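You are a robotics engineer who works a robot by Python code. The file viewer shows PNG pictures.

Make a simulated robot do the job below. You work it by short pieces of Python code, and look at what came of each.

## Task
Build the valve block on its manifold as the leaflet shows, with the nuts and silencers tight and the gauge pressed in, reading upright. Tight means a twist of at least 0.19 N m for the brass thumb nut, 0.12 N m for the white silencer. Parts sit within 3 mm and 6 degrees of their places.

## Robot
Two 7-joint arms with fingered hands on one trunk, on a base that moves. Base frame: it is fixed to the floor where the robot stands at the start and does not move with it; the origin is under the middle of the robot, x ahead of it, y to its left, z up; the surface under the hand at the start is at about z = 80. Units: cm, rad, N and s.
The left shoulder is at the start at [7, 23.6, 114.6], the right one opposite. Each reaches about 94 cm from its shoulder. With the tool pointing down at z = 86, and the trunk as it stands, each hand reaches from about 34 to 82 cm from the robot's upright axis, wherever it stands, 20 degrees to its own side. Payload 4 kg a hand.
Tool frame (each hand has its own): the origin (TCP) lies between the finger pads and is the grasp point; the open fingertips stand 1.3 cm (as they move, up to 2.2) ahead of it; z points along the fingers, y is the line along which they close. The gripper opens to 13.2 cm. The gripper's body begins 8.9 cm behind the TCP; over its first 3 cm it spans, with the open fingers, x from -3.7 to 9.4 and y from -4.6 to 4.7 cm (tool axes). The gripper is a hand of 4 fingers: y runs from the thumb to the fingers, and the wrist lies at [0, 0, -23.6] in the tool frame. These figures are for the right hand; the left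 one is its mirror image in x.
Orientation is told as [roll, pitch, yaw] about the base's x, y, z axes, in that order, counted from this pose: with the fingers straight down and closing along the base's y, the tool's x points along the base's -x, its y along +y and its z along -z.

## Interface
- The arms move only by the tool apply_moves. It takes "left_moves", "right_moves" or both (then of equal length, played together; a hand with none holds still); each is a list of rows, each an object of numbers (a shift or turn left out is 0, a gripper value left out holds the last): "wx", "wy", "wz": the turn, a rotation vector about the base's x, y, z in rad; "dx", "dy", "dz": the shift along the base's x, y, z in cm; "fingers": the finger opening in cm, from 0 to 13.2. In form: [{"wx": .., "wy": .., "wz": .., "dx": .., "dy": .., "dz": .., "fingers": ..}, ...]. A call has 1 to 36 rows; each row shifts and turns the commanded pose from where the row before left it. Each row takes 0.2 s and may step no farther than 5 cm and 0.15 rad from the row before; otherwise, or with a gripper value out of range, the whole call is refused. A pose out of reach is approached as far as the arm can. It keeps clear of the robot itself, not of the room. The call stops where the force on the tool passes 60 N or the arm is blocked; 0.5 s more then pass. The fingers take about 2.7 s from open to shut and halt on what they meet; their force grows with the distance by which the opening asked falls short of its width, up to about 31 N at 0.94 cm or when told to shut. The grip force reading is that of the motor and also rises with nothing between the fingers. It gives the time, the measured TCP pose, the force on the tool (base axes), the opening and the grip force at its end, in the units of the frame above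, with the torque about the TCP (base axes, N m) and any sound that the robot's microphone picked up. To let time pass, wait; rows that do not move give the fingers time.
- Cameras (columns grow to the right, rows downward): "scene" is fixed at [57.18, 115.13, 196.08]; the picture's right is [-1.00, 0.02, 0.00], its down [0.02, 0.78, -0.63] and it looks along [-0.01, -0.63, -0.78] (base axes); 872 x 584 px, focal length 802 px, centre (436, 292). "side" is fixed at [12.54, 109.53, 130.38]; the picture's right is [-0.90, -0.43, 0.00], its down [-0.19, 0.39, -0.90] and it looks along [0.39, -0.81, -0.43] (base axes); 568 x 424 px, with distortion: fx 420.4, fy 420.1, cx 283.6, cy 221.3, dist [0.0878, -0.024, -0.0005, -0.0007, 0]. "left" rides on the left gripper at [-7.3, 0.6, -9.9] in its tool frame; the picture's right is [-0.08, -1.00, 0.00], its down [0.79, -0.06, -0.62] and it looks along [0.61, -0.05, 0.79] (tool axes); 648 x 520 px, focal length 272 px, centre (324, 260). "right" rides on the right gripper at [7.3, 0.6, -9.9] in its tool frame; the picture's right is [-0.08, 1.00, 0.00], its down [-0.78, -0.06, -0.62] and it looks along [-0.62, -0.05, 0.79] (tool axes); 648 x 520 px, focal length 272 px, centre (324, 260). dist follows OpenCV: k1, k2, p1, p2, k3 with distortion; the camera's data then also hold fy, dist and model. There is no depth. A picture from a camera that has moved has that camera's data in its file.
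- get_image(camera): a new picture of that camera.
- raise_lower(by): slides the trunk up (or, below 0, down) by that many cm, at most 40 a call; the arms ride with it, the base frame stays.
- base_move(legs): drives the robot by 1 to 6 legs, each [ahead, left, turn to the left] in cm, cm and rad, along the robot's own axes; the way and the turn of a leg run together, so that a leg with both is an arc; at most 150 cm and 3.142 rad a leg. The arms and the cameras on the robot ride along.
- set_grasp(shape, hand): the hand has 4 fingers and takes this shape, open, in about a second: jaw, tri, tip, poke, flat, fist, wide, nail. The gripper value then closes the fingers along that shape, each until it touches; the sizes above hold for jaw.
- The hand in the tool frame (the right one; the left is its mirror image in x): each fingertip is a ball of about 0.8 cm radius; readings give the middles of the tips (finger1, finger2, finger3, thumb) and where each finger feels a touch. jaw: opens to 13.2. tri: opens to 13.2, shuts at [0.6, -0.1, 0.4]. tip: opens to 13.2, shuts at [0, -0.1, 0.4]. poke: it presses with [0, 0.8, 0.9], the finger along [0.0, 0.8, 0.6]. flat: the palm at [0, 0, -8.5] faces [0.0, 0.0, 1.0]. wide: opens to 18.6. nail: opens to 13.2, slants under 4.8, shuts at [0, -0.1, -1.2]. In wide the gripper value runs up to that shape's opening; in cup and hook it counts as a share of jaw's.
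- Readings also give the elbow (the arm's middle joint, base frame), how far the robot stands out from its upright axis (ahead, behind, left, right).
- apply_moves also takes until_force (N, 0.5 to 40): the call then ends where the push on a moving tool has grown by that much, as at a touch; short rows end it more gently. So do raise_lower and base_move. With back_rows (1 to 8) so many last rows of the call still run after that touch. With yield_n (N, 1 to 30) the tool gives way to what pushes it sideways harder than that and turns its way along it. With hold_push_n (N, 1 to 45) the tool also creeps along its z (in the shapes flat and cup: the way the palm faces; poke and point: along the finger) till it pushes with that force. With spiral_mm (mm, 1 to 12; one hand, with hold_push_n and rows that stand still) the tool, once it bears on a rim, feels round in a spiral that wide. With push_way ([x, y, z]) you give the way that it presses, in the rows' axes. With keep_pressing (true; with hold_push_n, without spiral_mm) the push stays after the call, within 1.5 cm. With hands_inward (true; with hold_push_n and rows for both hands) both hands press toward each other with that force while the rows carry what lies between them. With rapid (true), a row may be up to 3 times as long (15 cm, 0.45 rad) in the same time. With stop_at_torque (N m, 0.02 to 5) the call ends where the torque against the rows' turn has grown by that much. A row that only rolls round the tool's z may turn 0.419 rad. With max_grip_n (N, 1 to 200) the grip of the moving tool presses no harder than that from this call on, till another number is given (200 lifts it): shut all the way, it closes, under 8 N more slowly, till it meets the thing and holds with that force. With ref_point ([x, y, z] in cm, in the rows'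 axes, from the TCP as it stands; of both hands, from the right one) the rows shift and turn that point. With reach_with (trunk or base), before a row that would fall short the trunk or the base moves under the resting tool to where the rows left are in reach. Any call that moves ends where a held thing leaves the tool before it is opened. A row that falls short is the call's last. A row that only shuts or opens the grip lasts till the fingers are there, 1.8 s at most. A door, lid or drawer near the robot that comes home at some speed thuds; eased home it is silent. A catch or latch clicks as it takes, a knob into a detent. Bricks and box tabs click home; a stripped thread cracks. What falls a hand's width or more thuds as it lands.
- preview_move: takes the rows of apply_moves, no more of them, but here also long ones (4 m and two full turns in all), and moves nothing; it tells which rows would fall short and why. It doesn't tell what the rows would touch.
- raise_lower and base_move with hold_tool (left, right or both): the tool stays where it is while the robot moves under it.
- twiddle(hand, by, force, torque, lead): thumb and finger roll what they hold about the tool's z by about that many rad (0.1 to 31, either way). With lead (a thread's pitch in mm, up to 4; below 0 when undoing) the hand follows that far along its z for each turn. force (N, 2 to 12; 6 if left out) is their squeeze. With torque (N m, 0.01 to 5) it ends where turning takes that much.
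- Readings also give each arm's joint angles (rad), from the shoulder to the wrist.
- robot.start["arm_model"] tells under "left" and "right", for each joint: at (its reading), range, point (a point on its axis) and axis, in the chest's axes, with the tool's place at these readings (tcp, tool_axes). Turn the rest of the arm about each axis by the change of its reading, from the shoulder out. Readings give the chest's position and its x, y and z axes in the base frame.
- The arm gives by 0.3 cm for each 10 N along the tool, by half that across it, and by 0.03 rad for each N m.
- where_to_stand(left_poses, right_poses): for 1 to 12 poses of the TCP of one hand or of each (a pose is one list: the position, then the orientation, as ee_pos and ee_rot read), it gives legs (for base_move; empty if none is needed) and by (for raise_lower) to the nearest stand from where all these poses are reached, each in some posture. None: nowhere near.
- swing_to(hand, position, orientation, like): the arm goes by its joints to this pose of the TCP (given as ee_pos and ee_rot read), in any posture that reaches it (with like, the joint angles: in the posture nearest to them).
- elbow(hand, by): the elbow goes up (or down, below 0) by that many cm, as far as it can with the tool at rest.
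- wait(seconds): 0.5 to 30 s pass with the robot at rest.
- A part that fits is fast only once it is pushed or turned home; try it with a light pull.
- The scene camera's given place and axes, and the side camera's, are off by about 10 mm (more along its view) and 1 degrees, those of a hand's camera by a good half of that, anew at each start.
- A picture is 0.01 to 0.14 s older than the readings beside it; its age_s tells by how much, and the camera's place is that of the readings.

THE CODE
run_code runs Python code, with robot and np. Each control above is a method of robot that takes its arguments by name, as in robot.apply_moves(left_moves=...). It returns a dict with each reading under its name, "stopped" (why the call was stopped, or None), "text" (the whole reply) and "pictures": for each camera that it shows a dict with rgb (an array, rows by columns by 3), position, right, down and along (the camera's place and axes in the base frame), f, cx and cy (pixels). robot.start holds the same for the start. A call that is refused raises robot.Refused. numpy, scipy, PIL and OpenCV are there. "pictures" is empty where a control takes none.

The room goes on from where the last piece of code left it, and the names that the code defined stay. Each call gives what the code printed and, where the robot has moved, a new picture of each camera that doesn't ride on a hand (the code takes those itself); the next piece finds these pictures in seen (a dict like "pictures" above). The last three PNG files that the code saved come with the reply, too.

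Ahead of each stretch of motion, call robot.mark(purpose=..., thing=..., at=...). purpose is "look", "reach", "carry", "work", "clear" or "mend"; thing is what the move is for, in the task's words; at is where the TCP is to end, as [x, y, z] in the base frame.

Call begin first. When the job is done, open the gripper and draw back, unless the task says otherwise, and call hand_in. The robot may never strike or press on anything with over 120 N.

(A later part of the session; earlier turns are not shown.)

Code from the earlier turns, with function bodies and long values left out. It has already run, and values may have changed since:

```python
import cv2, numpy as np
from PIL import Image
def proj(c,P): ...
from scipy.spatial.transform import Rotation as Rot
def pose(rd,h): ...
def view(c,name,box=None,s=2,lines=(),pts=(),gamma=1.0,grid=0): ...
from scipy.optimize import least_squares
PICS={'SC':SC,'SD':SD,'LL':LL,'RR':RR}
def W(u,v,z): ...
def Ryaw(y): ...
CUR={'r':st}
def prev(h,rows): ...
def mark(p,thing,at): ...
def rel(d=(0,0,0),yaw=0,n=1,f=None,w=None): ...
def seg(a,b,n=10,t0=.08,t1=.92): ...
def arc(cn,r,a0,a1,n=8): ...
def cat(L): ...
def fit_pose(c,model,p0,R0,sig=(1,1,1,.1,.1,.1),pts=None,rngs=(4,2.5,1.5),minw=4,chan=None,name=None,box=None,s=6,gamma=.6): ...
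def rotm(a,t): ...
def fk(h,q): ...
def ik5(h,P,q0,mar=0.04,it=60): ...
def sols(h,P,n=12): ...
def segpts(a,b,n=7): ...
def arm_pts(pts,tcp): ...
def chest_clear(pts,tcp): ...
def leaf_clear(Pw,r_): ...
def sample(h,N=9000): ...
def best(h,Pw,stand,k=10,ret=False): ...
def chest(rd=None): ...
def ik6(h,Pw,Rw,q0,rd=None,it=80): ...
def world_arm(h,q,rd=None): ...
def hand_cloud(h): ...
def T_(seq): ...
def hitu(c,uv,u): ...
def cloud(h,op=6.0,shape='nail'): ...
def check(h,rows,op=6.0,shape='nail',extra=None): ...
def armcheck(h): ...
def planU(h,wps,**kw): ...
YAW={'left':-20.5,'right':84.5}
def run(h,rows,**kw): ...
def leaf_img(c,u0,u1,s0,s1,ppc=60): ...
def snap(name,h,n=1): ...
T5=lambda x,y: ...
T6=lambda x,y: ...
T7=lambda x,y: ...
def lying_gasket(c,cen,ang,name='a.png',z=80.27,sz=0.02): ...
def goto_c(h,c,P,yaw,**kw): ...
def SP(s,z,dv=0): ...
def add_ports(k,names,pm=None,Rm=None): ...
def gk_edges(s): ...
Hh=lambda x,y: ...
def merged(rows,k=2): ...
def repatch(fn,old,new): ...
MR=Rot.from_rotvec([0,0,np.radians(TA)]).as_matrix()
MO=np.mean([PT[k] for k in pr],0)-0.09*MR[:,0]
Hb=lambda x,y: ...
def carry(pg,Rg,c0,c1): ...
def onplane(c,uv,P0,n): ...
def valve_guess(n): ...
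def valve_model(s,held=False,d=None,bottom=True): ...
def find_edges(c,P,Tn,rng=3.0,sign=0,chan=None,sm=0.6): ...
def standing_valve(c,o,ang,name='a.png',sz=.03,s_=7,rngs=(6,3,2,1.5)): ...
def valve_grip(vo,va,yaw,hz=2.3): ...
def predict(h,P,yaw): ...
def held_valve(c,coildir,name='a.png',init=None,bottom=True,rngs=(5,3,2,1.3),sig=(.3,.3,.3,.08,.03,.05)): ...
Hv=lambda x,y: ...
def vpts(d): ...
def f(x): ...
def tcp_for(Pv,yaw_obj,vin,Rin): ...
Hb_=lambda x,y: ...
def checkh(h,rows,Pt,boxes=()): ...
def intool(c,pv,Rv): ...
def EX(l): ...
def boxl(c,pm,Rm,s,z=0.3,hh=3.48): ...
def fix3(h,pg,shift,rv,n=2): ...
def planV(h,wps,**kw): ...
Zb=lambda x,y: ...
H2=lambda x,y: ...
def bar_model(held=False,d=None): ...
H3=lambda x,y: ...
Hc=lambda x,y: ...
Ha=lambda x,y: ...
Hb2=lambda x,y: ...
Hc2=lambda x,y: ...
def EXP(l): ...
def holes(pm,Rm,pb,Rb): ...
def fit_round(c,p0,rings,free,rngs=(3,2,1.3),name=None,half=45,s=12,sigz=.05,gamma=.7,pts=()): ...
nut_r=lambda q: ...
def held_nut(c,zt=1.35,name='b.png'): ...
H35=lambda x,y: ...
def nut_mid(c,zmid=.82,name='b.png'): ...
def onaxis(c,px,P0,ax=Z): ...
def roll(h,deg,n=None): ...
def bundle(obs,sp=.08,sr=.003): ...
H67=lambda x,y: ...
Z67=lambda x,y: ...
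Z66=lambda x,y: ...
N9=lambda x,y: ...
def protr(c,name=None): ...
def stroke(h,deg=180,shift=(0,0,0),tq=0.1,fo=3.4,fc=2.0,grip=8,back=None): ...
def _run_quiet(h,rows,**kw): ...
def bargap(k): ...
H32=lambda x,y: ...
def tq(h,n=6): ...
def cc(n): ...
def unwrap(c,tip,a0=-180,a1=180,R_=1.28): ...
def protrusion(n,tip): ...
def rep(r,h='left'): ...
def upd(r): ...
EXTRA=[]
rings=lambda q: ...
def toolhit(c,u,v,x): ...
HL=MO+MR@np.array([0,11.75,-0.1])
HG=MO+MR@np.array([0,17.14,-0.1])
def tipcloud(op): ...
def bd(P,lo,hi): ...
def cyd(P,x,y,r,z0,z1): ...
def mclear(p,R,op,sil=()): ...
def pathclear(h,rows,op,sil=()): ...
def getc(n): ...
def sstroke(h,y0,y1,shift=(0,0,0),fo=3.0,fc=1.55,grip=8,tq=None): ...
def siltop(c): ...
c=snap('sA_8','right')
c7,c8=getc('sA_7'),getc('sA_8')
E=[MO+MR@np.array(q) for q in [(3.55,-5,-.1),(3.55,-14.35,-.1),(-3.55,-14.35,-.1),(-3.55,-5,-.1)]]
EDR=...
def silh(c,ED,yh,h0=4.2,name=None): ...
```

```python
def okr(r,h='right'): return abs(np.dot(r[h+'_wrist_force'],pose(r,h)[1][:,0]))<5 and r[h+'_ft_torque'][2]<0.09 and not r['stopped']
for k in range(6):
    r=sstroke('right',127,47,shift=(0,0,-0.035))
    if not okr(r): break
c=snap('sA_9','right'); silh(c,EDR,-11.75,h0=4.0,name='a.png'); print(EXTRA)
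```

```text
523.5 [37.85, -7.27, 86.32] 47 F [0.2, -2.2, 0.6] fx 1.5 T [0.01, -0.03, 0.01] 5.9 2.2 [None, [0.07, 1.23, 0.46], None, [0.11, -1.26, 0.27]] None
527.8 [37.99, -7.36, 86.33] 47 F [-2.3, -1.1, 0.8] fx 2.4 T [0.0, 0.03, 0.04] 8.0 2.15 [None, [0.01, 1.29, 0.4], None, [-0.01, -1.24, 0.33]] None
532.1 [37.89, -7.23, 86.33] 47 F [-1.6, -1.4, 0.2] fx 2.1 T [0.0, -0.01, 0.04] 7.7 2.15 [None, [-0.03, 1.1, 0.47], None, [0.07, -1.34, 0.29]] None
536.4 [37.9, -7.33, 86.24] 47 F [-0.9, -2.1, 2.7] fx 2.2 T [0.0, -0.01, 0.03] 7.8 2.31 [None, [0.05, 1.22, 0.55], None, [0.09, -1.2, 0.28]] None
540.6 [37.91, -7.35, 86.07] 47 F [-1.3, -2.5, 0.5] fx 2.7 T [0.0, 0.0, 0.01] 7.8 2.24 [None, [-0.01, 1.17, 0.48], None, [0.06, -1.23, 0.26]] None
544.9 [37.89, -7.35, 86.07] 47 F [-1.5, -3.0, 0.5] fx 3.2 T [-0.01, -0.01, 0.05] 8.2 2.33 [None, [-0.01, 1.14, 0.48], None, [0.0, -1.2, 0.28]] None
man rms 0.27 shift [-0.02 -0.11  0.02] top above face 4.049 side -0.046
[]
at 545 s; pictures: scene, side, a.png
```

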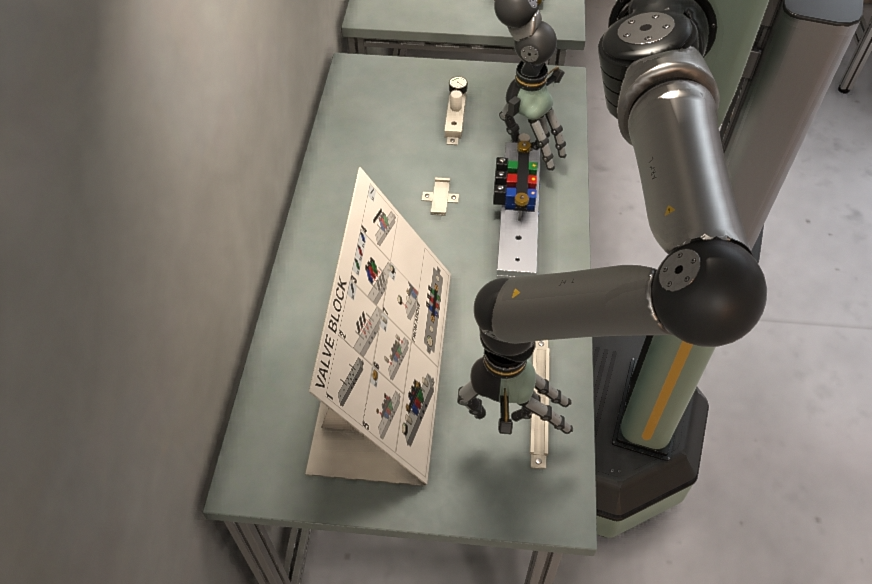

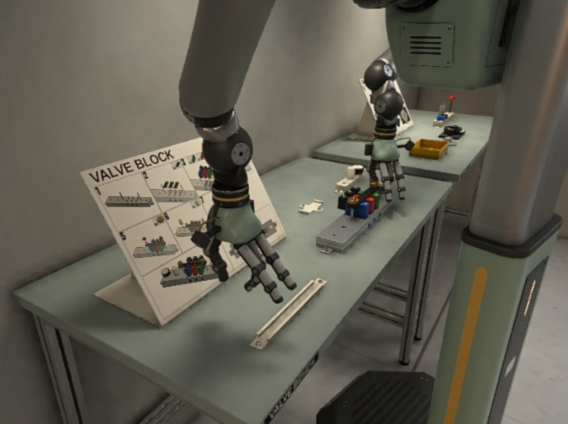

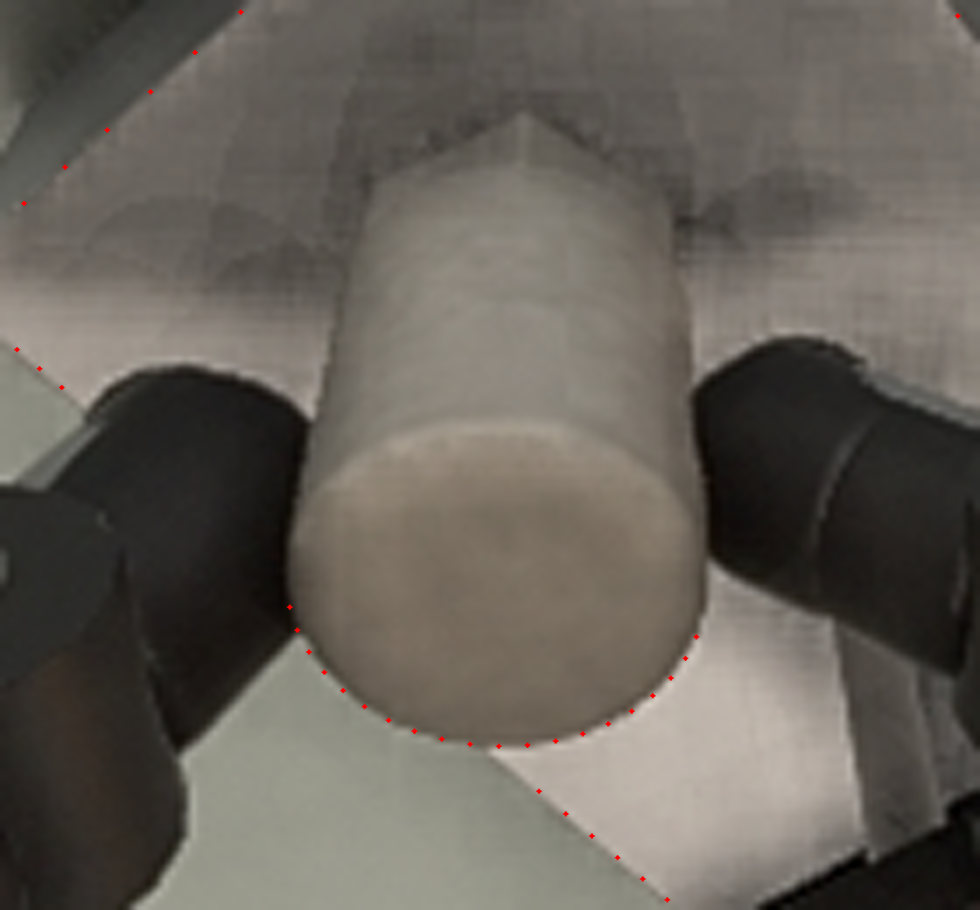

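```python
for k in range(6):
    r=sstroke('right',127,47,shift=(-0.04,-0.07,-0.03) if k==0 else (0,0,-0.03),tq=0.1)
    if not okr(r): break
c=snap('sA_10','right'); silh(c,EDR,-11.75,h0=3.8,name='a.png'); print(EXTRA)
```

```text
549.4 [37.78, -7.49, 86.16] 47 F [0.1, -2.5, -0.4] fx 1.8 T [-0.02, -0.02, 0.05] 8.3 2.22 [None, [0.06, 1.15, 0.51], None, [0.18, -1.19, 0.39]] None
554.4 [37.87, -7.41, 85.99] 47 F [-1.6, -1.6, -0.2] fx 2.3 T [-0.02, 0.0, 0.04] 8.2 2.11 [None, [-0.04, 1.12, 0.45], None, [-0.02, -1.14, 0.32]] None
559.3 [37.88, -7.36, 85.98] 47 F [0.5, -3.3, 0.4] fx 2.1 T [-0.01, -0.01, 0.05] 8.1 2.12 [None, [0.12, 1.24, 0.45], None, [0.14, -1.21, 0.36]] None
564.1 [38.03, -7.19, 86.0] 47 F [3.0, 2.5, -0.6] fx -3.9 T [0.0, -0.03, 0.1] 8.4 2.05 [None, [0.11, 1.15, 0.46], None, [0.06, -1.22, 0.29]] None
man rms 0.58 shift [-0.06  0.02  0.07] top above face 3.927 side -0.047
[]
at 564 s; pictures: scene, side, a.png
```

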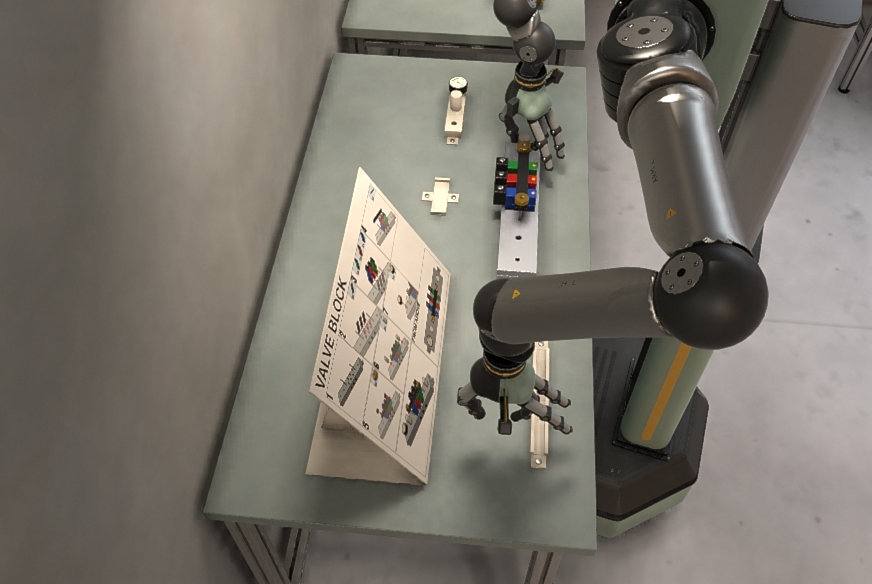

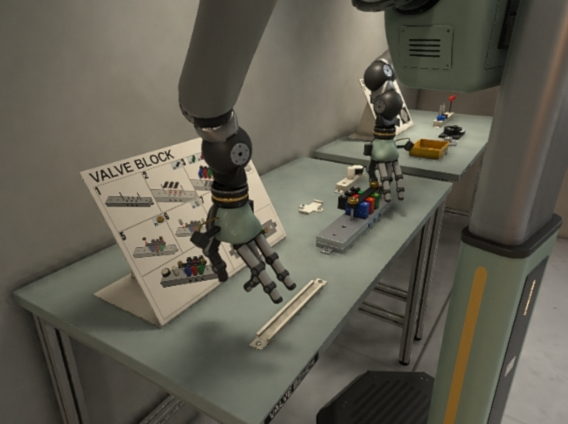

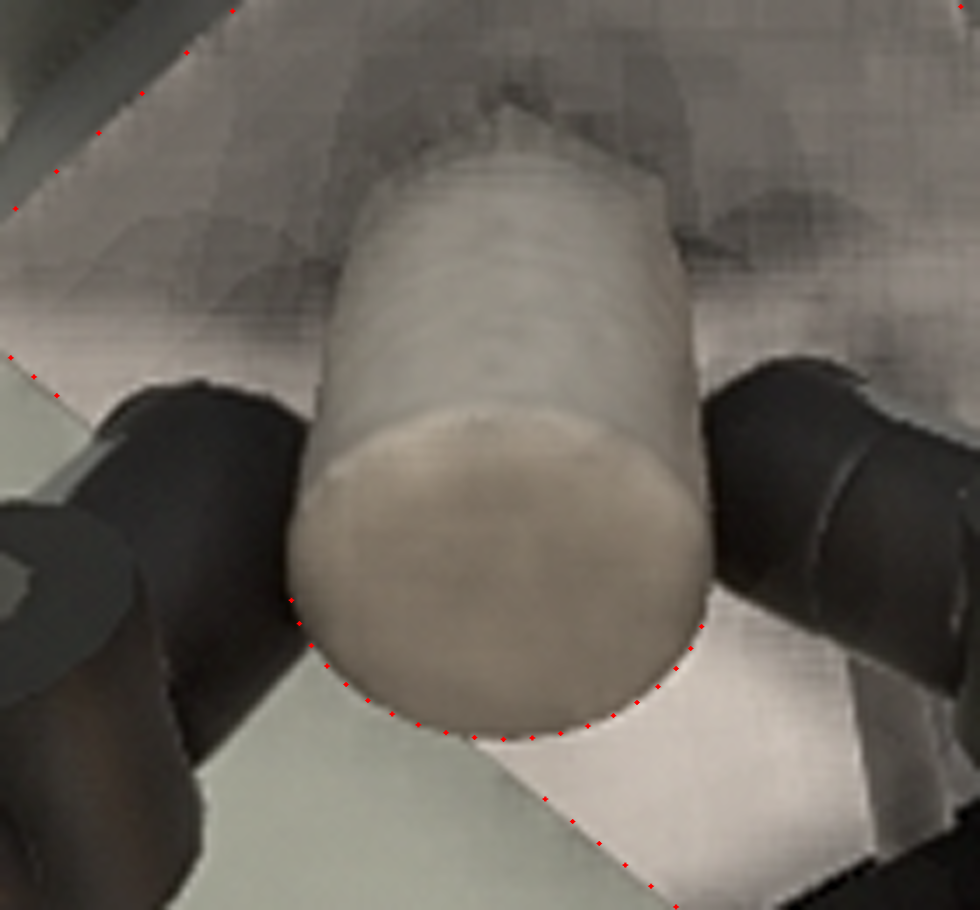

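```python
r=_run_quiet('right',rel((0.02,0.03,-0.1),f=3.0)+rel(n=3,yaw=115-YAW['right'])+rel(f=1.2)+rel(yaw=-18,n=3),max_grip_n=12); rep(r,'right')
c=snap('sA_11','right'); im=[view(c,None,(260,170,370,300),5,gamma=.8)]
for k in range(3):
    p,R=pose(r,'right'); fx=np.dot(r['right_wrist_force'],R[:,0])
    if r['right_ft_torque'][2]>0.16 or abs(fx)>5: break
    r=_run_quiet('right',rel(yaw=-15,n=3)); rep(r,'right')
    c=snap('sA_12_%d'%k,'right'); im.append(view(c,None,(260,170,370,300),5,gamma=.8))
T=tq('right',3); Image.fromarray(np.hstack(im)).save('a.png'); print(EXTRA)
```

```text
[37.85, -7.24, 85.95] 97 F [0.3, 1.4, 0.6] fx -1.3 T [-0.01, 0.0, 0.21] 12.3 2.1 [None, [-0.01, 1.34, 0.57], None, [0.02, -1.17, 0.27]] None
[[ 0.04  0.01 -0.01]
 [ 0.22  0.18  0.19]] [0.01 0.2 ] [0.02 0.02]
[]
at 569 s; pictures: scene, side, a.png
```

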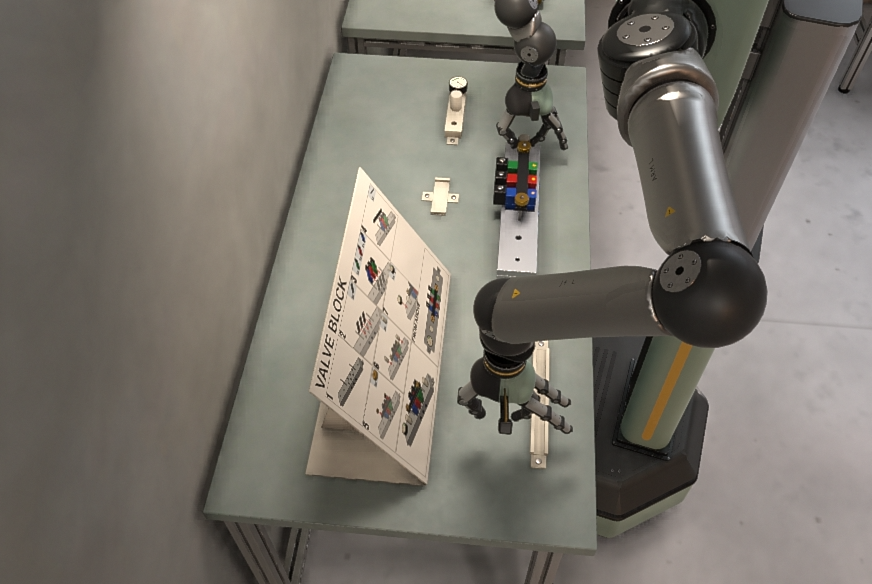

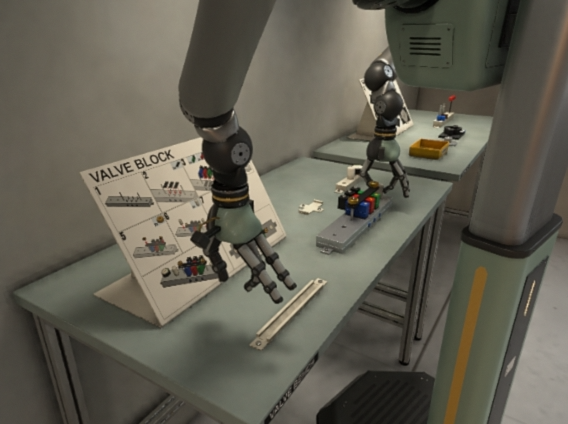

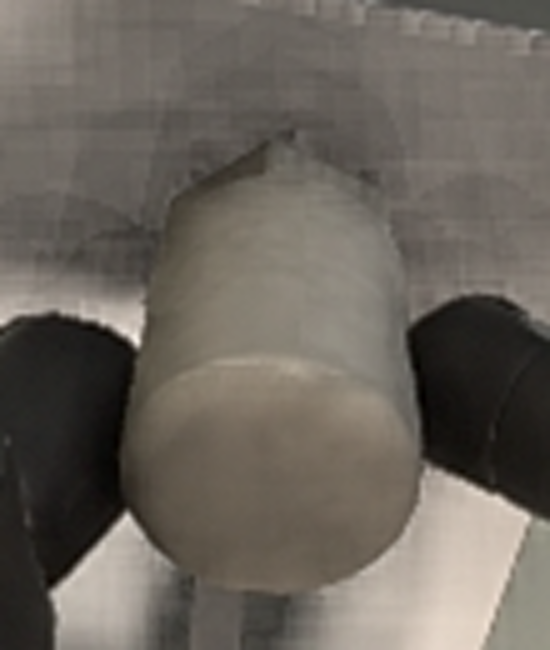

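```python
SB=np.array([51.0,-22.8,85.8])
mark('reach','white silencer',SB+[0,0,-0.6])
r=_run_quiet('right',rel(f=3.8)); rep(r,'right')
p,R=pose(r,'right'); tg=SB+0.05*Ryaw(83)[:,1]
rows=planV('right',[(p+[0,0,3.2],None),(p*0.5+tg*0.5+[0,0,4.6],90),(tg+[0,0,2.6],83)],step=3.2); pathclear('right',rows,3.8,sil=(-11.75,))
r=run('right',rows)
c=snap('sB_0','right'); view(c,'a.png',None,2,gamma=.8,pts=[proj(c,SB),proj(c,[50.33,-28.18,84.6])])
xb=fit_round(c,SB,lambda q:[(0,q[0],100,260,18)],[1.22],name='b.png',half=50,s=9,sigz=.01)
```

```text
[37.83, -7.25, 86.0] 97 F [-0.3, 0.6, 1.0] fx -0.6 T [-0.01, -0.01, 0.01] 0.2 3.9 None None
path clear (0.36, 'sil-11', 1)
stopped: None t 572.8 | ee_pos=[51.15, -22.73, 88.24] ee_rot=[-0.001, -0.001, 1.446] wrist_force=[-0.1, -0.5, -0.4] ft_torque=[-0.03, 0.01, 0.0] opening=3.89 gripper_force=0.0 joint angles=[1.47, 0.785, -2.025, 1.778, -1.065, -0.175, -0.84] elbow=[31.06, -37.62, 133.66]
  > right joints allow a turn about the tool's z of: [4.014, -2.269]
fit [ 50.94 -22.8   85.8    1.17] rms 0.67 in tool [-0.    0.14  2.39]
at 573 s; pictures: scene, side, a.png, b.png
```

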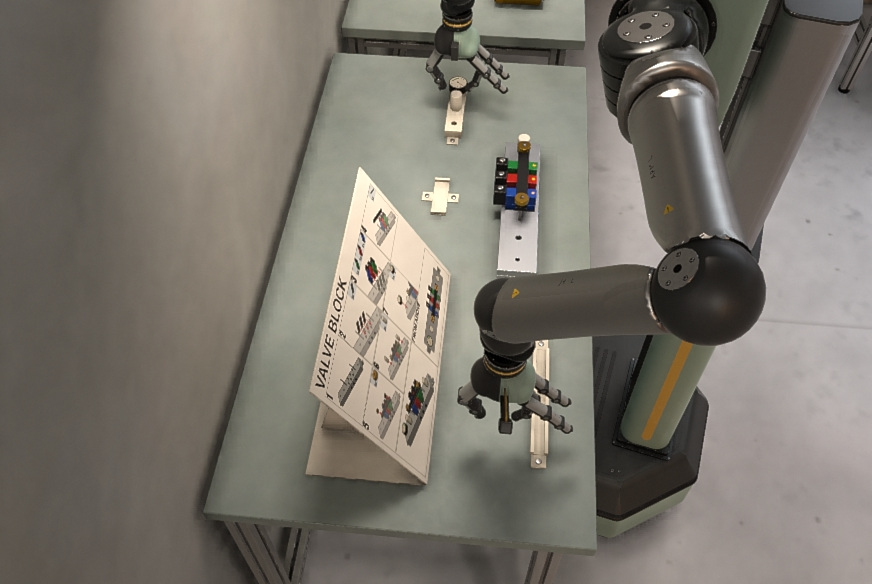

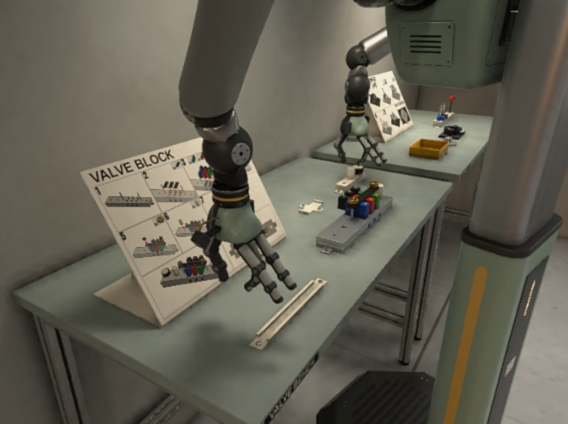

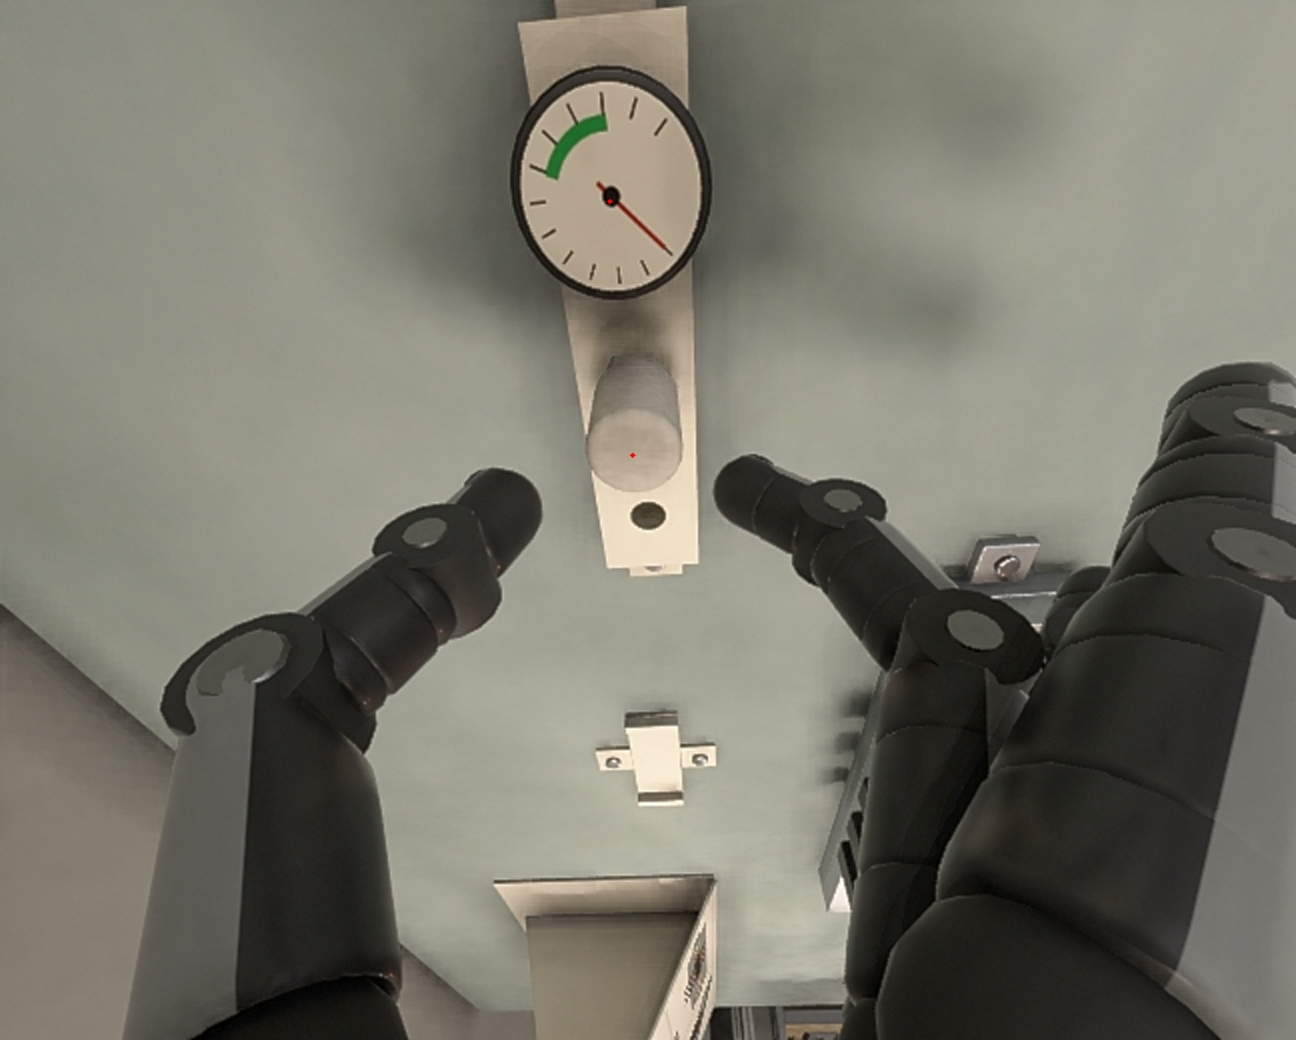

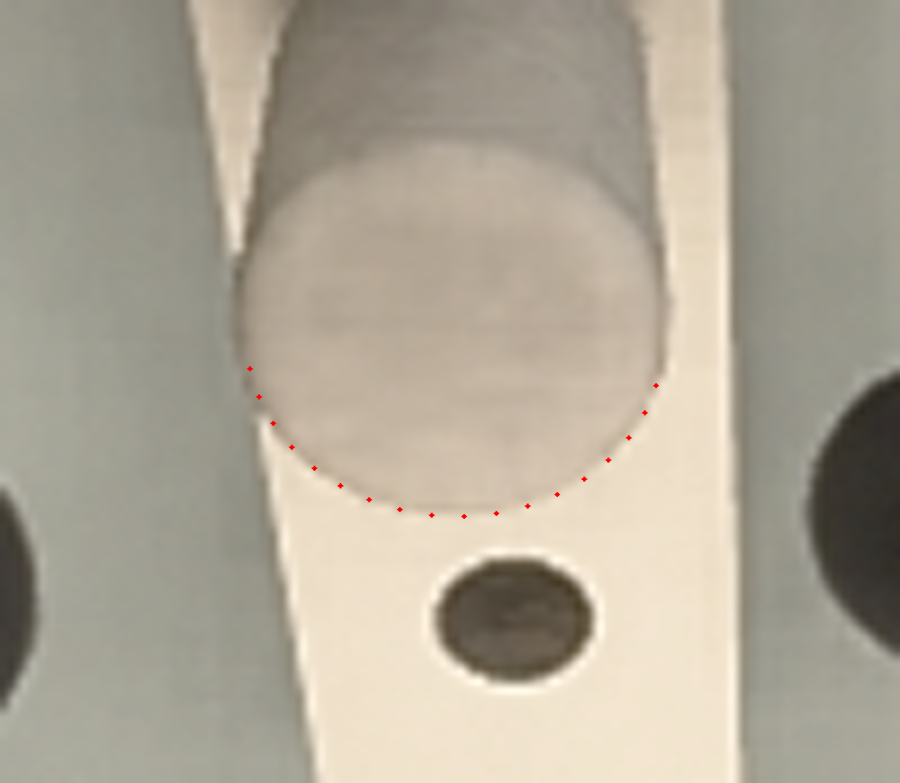

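```python
p,R=pose(c['rd'],'right'); d=R[:,1]*0.1+R[:,0]*0.0
r=_run_quiet('right',rel((d[0],d[1],-2.0),n=2)+rel((0,0,-1.08),n=2),until_force=6); rep(r,'right')
c=snap('sB_1','right'); p,R=pose(c['rd'],'right'); x=fit_round(c,p+R@[0.03,.03,-.7],lambda q:[(0,q[0],100,260,18)],[1.22],sigz=.005); q=R.T@(x[:3]-p)
if not r['stopped'] and abs(q[0]-0.03)<0.2:
    r=_run_quiet('right',rel(f=1.5)+rel(),max_grip_n=8); rep(r,'right')
    mark('carry','white silencer',[HL[0],HL[1],86.4])
    r=_run_quiet('right',rel((0,0,2.0),n=3)); rep(r,'right')
    c=snap('sB_2','right'); p,R=pose(c['rd'],'right'); x=fit_round(c,p+R@[0.03,.03,-.7],lambda q:[(0,q[0],100,260,18)],[1.22],sigz=.005)
Image.fromarray(np.hstack([view(PICS[n],None,(250,170,380,300),6,gamma=.8) for n in ('sB_1',list(PICS)[-1])])).save('a.png')
p,R=pose(CUR['r'],'right')
hov=np.array([HL[0],HL[1],88.4])
rows=planV('right',[(p+[0,1.0,3.0],84),(W(0,49,92.6),92),(W(14,47,92.6),104),(hov+[2.2,0.2,2.6],112),(hov,114)],step=3.5); pathclear('right',rows,2.0,sil=(-11.75,)); prev('right',rows)
def heldclear(h,rows,Pt,rad,sil=()):
    p,R=pose(CUR['r'],h); best=(99,'',0)
    for i,rw in enumerate(rows):
        for _ in range(3):
            p=p+np.array([rw.get(k,0) for k in('dx','dy','dz')])/3; R=Rot.from_rotvec(np.array([rw.get(k,0) for k in('wx','wy','wz')])/3).as_matrix()@R
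            Q=(p+Pt@R.T-MO)@MR
            d={'bar':bd(Q,(-1.2,-8.55,4.0),(1.2,8.55,4.8)),'nut':np.minimum(cyd(Q,0,7.2,1.32,4.8,6.5),cyd(Q,0,-7.2,1.32,4.8,6.5)),'valve':bd(Q,(-3.3,-4.8,0),(3.2,4.8,3.95)),'coil':bd(Q,(3.1,-4.8,0.5),(5.4,4.8,4.9))}
            for y in sil: d['sil%d'%y]=cyd(Q,0,y,1.25,0,3.9)
            for k in d: best=min(best,(round(float((d[k]-rad).min()),2),k,i+1))
    print('held clear',best)
heldclear('right',rows,np.array([[0,0,z] for z in np.linspace(0,3.5,6)]),1.25,sil=(-11.75,)); check('right',rows,op=3.0)
```

```text
[50.88, -22.91, 85.13] 83 F [0.7, 1.0, -0.7] fx -1.1 T [-0.05, -0.01, -0.02] 0.1 3.89 None None
fit [ 50.94 -22.84  85.81   1.21] rms 0.46 in tool [ 0.05 -0.06 -0.7 ]
[50.94, -22.94, 85.24] 83 F [-0.1, -0.2, 0.4] fx 0.2 T [0.0, 0.0, 0.04] 7.8 2.35 [None, [-0.03, 1.09, 0.39], None, [0.0, -1.37, 0.24]] None
[50.91, -22.69, 87.32] 83 F [0.4, 0.5, 0.1] fx -0.5 T [0.03, 0.02, 0.02] 7.9 2.2 [None, [-0.09, 1.17, 0.49], None, [0.03, -1.3, 0.3]] None
fit [ 50.79 -22.63  87.91   1.2 ] rms 0.56 in tool [-0.03 -0.08 -0.7 ]
path clear (1.25, 'bar', 16)
16 rows: every row is in reach
right fingertips at the last pose, as now bent (base frame): [[34.0, 10.4, 88.2], [39.2, 15.2, 87.8], [32.2, 14.6, 88.1], [42.6, 16.8, 88.0]]
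held clear (1.92, 'coil', 12)
clear {'leaf': (10.4, 13), 'wall': (25.5, 1), 'stud': (2.8, 16), 'man': (5.7, 16)}
at 577 s; pictures: scene, side, a.png
```

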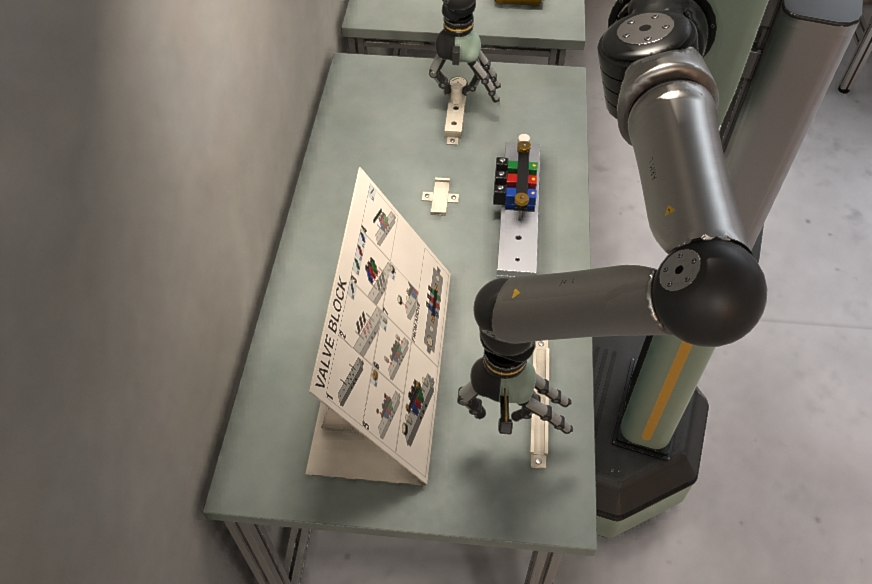

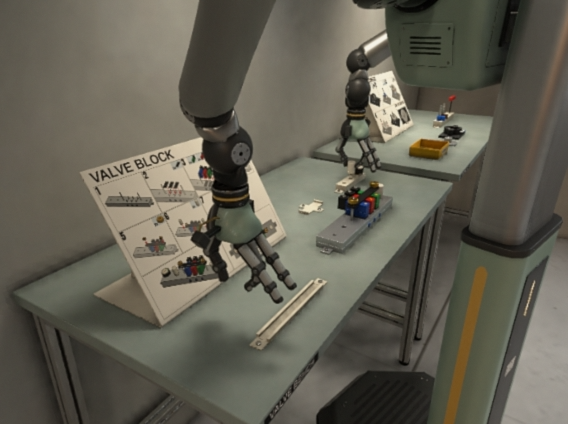

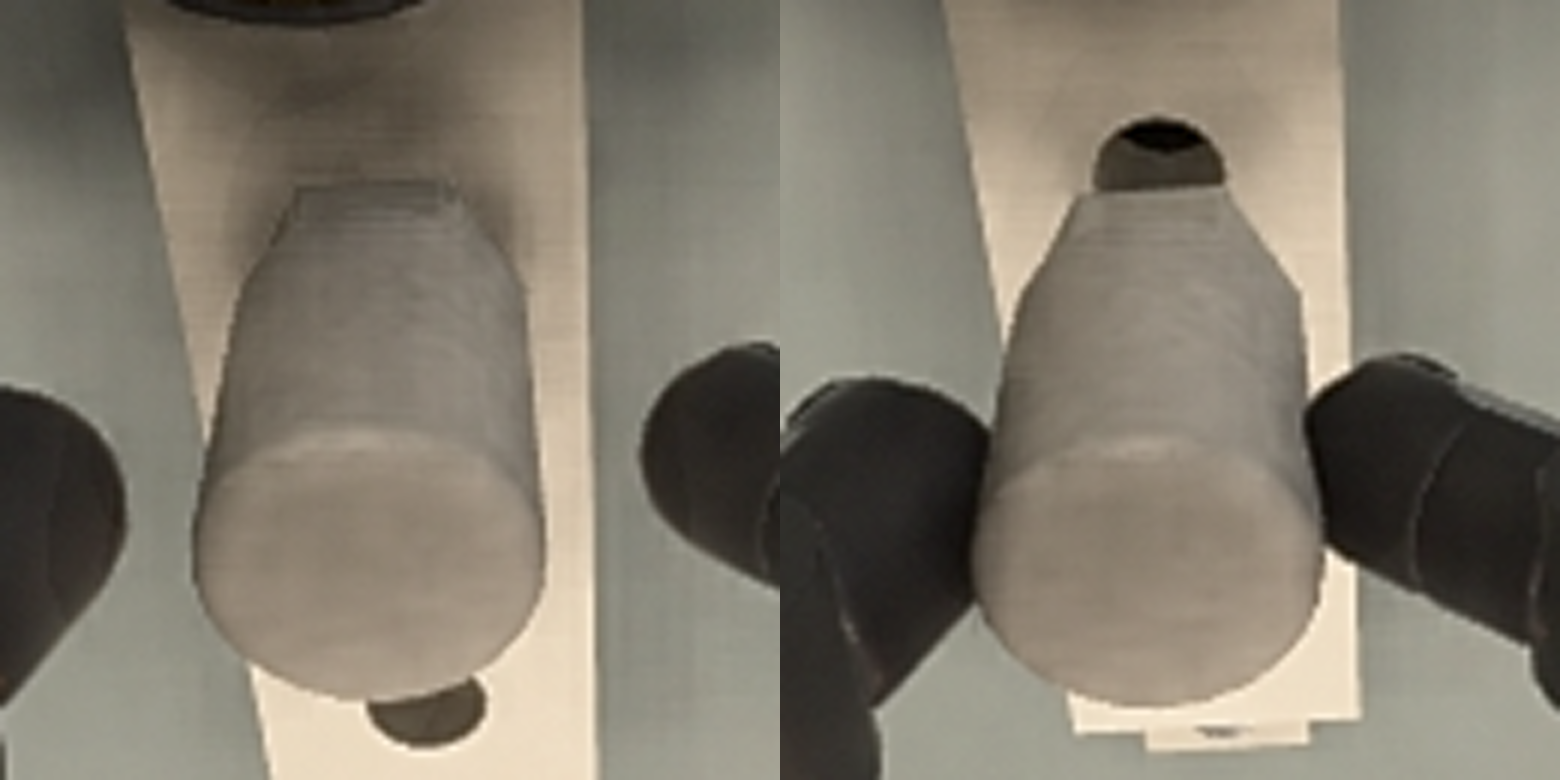

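```python
r=run('right',rows); armcheck('right')
c=snap('sB_3','right'); view(c,'a.png',(180,80,480,340),4,gamma=.8,pts=[proj(c,HL),proj(c,HG)])
xh=fit_round(c,HL,lambda q:[(0,q[0],-100,100,14)],[0.59],name='b.png',half=30,s=14,sigz=.01,rngs=(4,3,2,1.3))
p,R=pose(c['rd'],'right'); x=fit_round(c,p+R@[0.0,-.05,-.7],lambda q:[(0,q[0],100,260,18)],[1.22],sigz=.005)
```

```text
stopped: None t 580.4 | ee_pos=[40.87, 16.26, 88.24] ee_rot=[-0.002, 0.002, 1.998] wrist_force=[0.6, 0.6, 0.7] ft_torque=[-0.02, -0.01, 0.0] opening=2.2 gripper_force=8.0 joint angles=[1.384, -0.211, -2.058, 1.93, -1.211, -0.332, -0.227] elbow=[48.31, -9.02, 129.52]
  > right_touch: [-, [-0.04, 1.09, 0.52], -, [0.06, -1.41, 0.28]]
  > right joints allow a turn about the tool's z of: [3.316, -2.793]
arm: leaf 23.4 wall 31.6 elbow [ -3.29  48.98 129.85] j5 [ 21.56  40.68 119.44]
fit [40.7  16.13 82.88  0.61] rms 0.15 in tool [0.18 0.21 5.23]
fit [40.88 16.43 88.8   1.21] rms 0.4 in tool [-0.01 -0.08 -0.7 ]
at 580 s; pictures: scene, side, a.png, b.png
```

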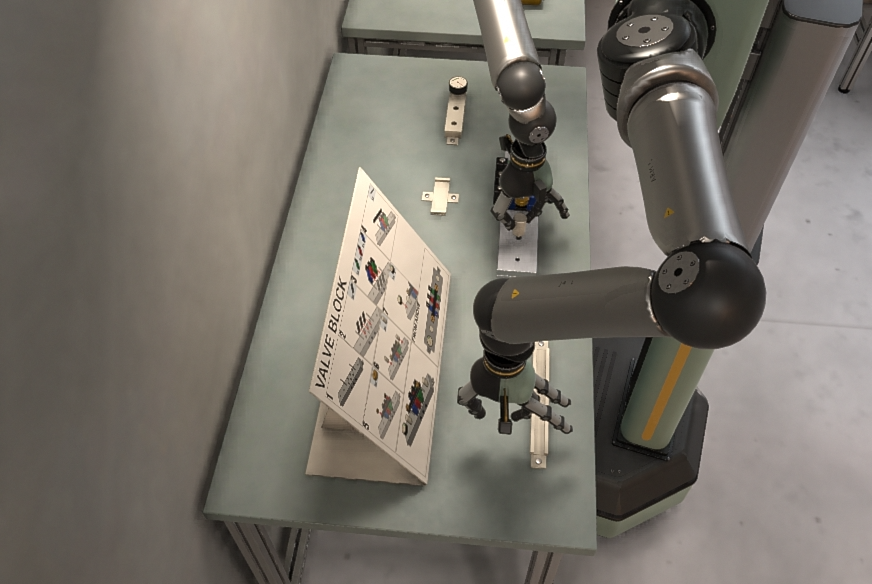

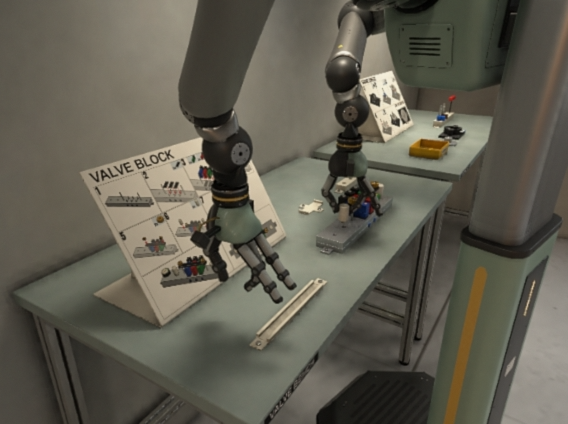

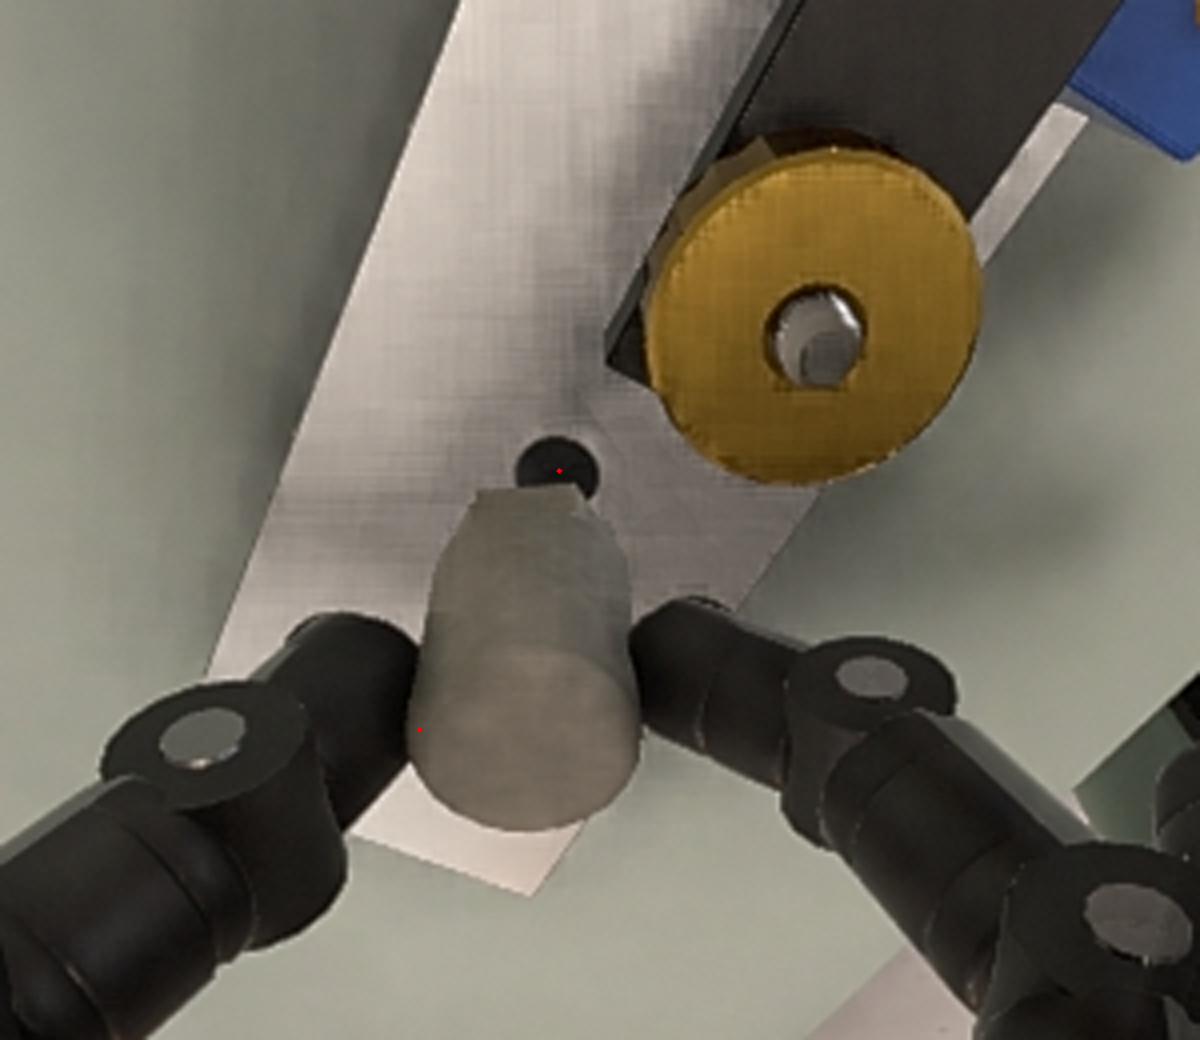

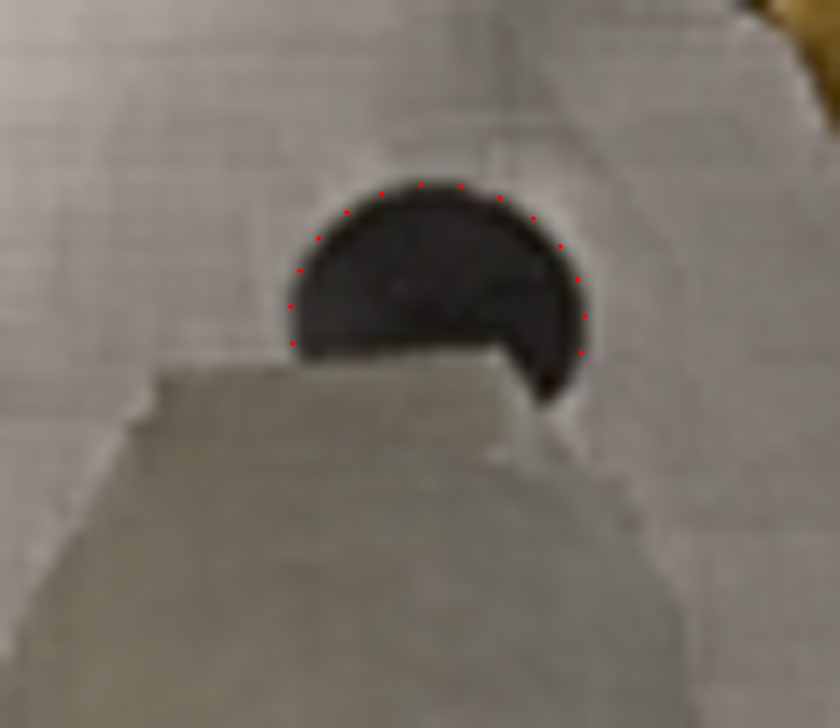

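```python
p,R=pose(c['rd'],'right'); d=R[:,0]*0.07+R[:,1]*0.2
r=_run_quiet('right',rel((d[0],d[1],-0.9),n=2),until_force=4); rep(r,'right')
c=snap('sB_4','right'); view(c,'a.png',(180,80,480,340),4,gamma=.8,pts=[proj(c,HL)])
xh=fit_round(c,HL,lambda q:[(0,q[0],-55,55,12)],[0.60],name='b.png',half=30,s=14,sigz=.01,rngs=(3,2,1.3))
```

```text
[40.73, 15.9, 87.44] 114 F [-0.1, 0.3, 0.8] fx -0.3 T [-0.02, 0.02, -0.01] 8.4 2.2 [None, [-0.14, 1.15, 0.52], None, [0.01, -1.4, 0.38]] None
fit [40.54 16.42 82.88  0.94] rms 0.96 in tool [-0.42 -0.11  4.47]
at 581 s; pictures: scene, side, a.png, b.png
```

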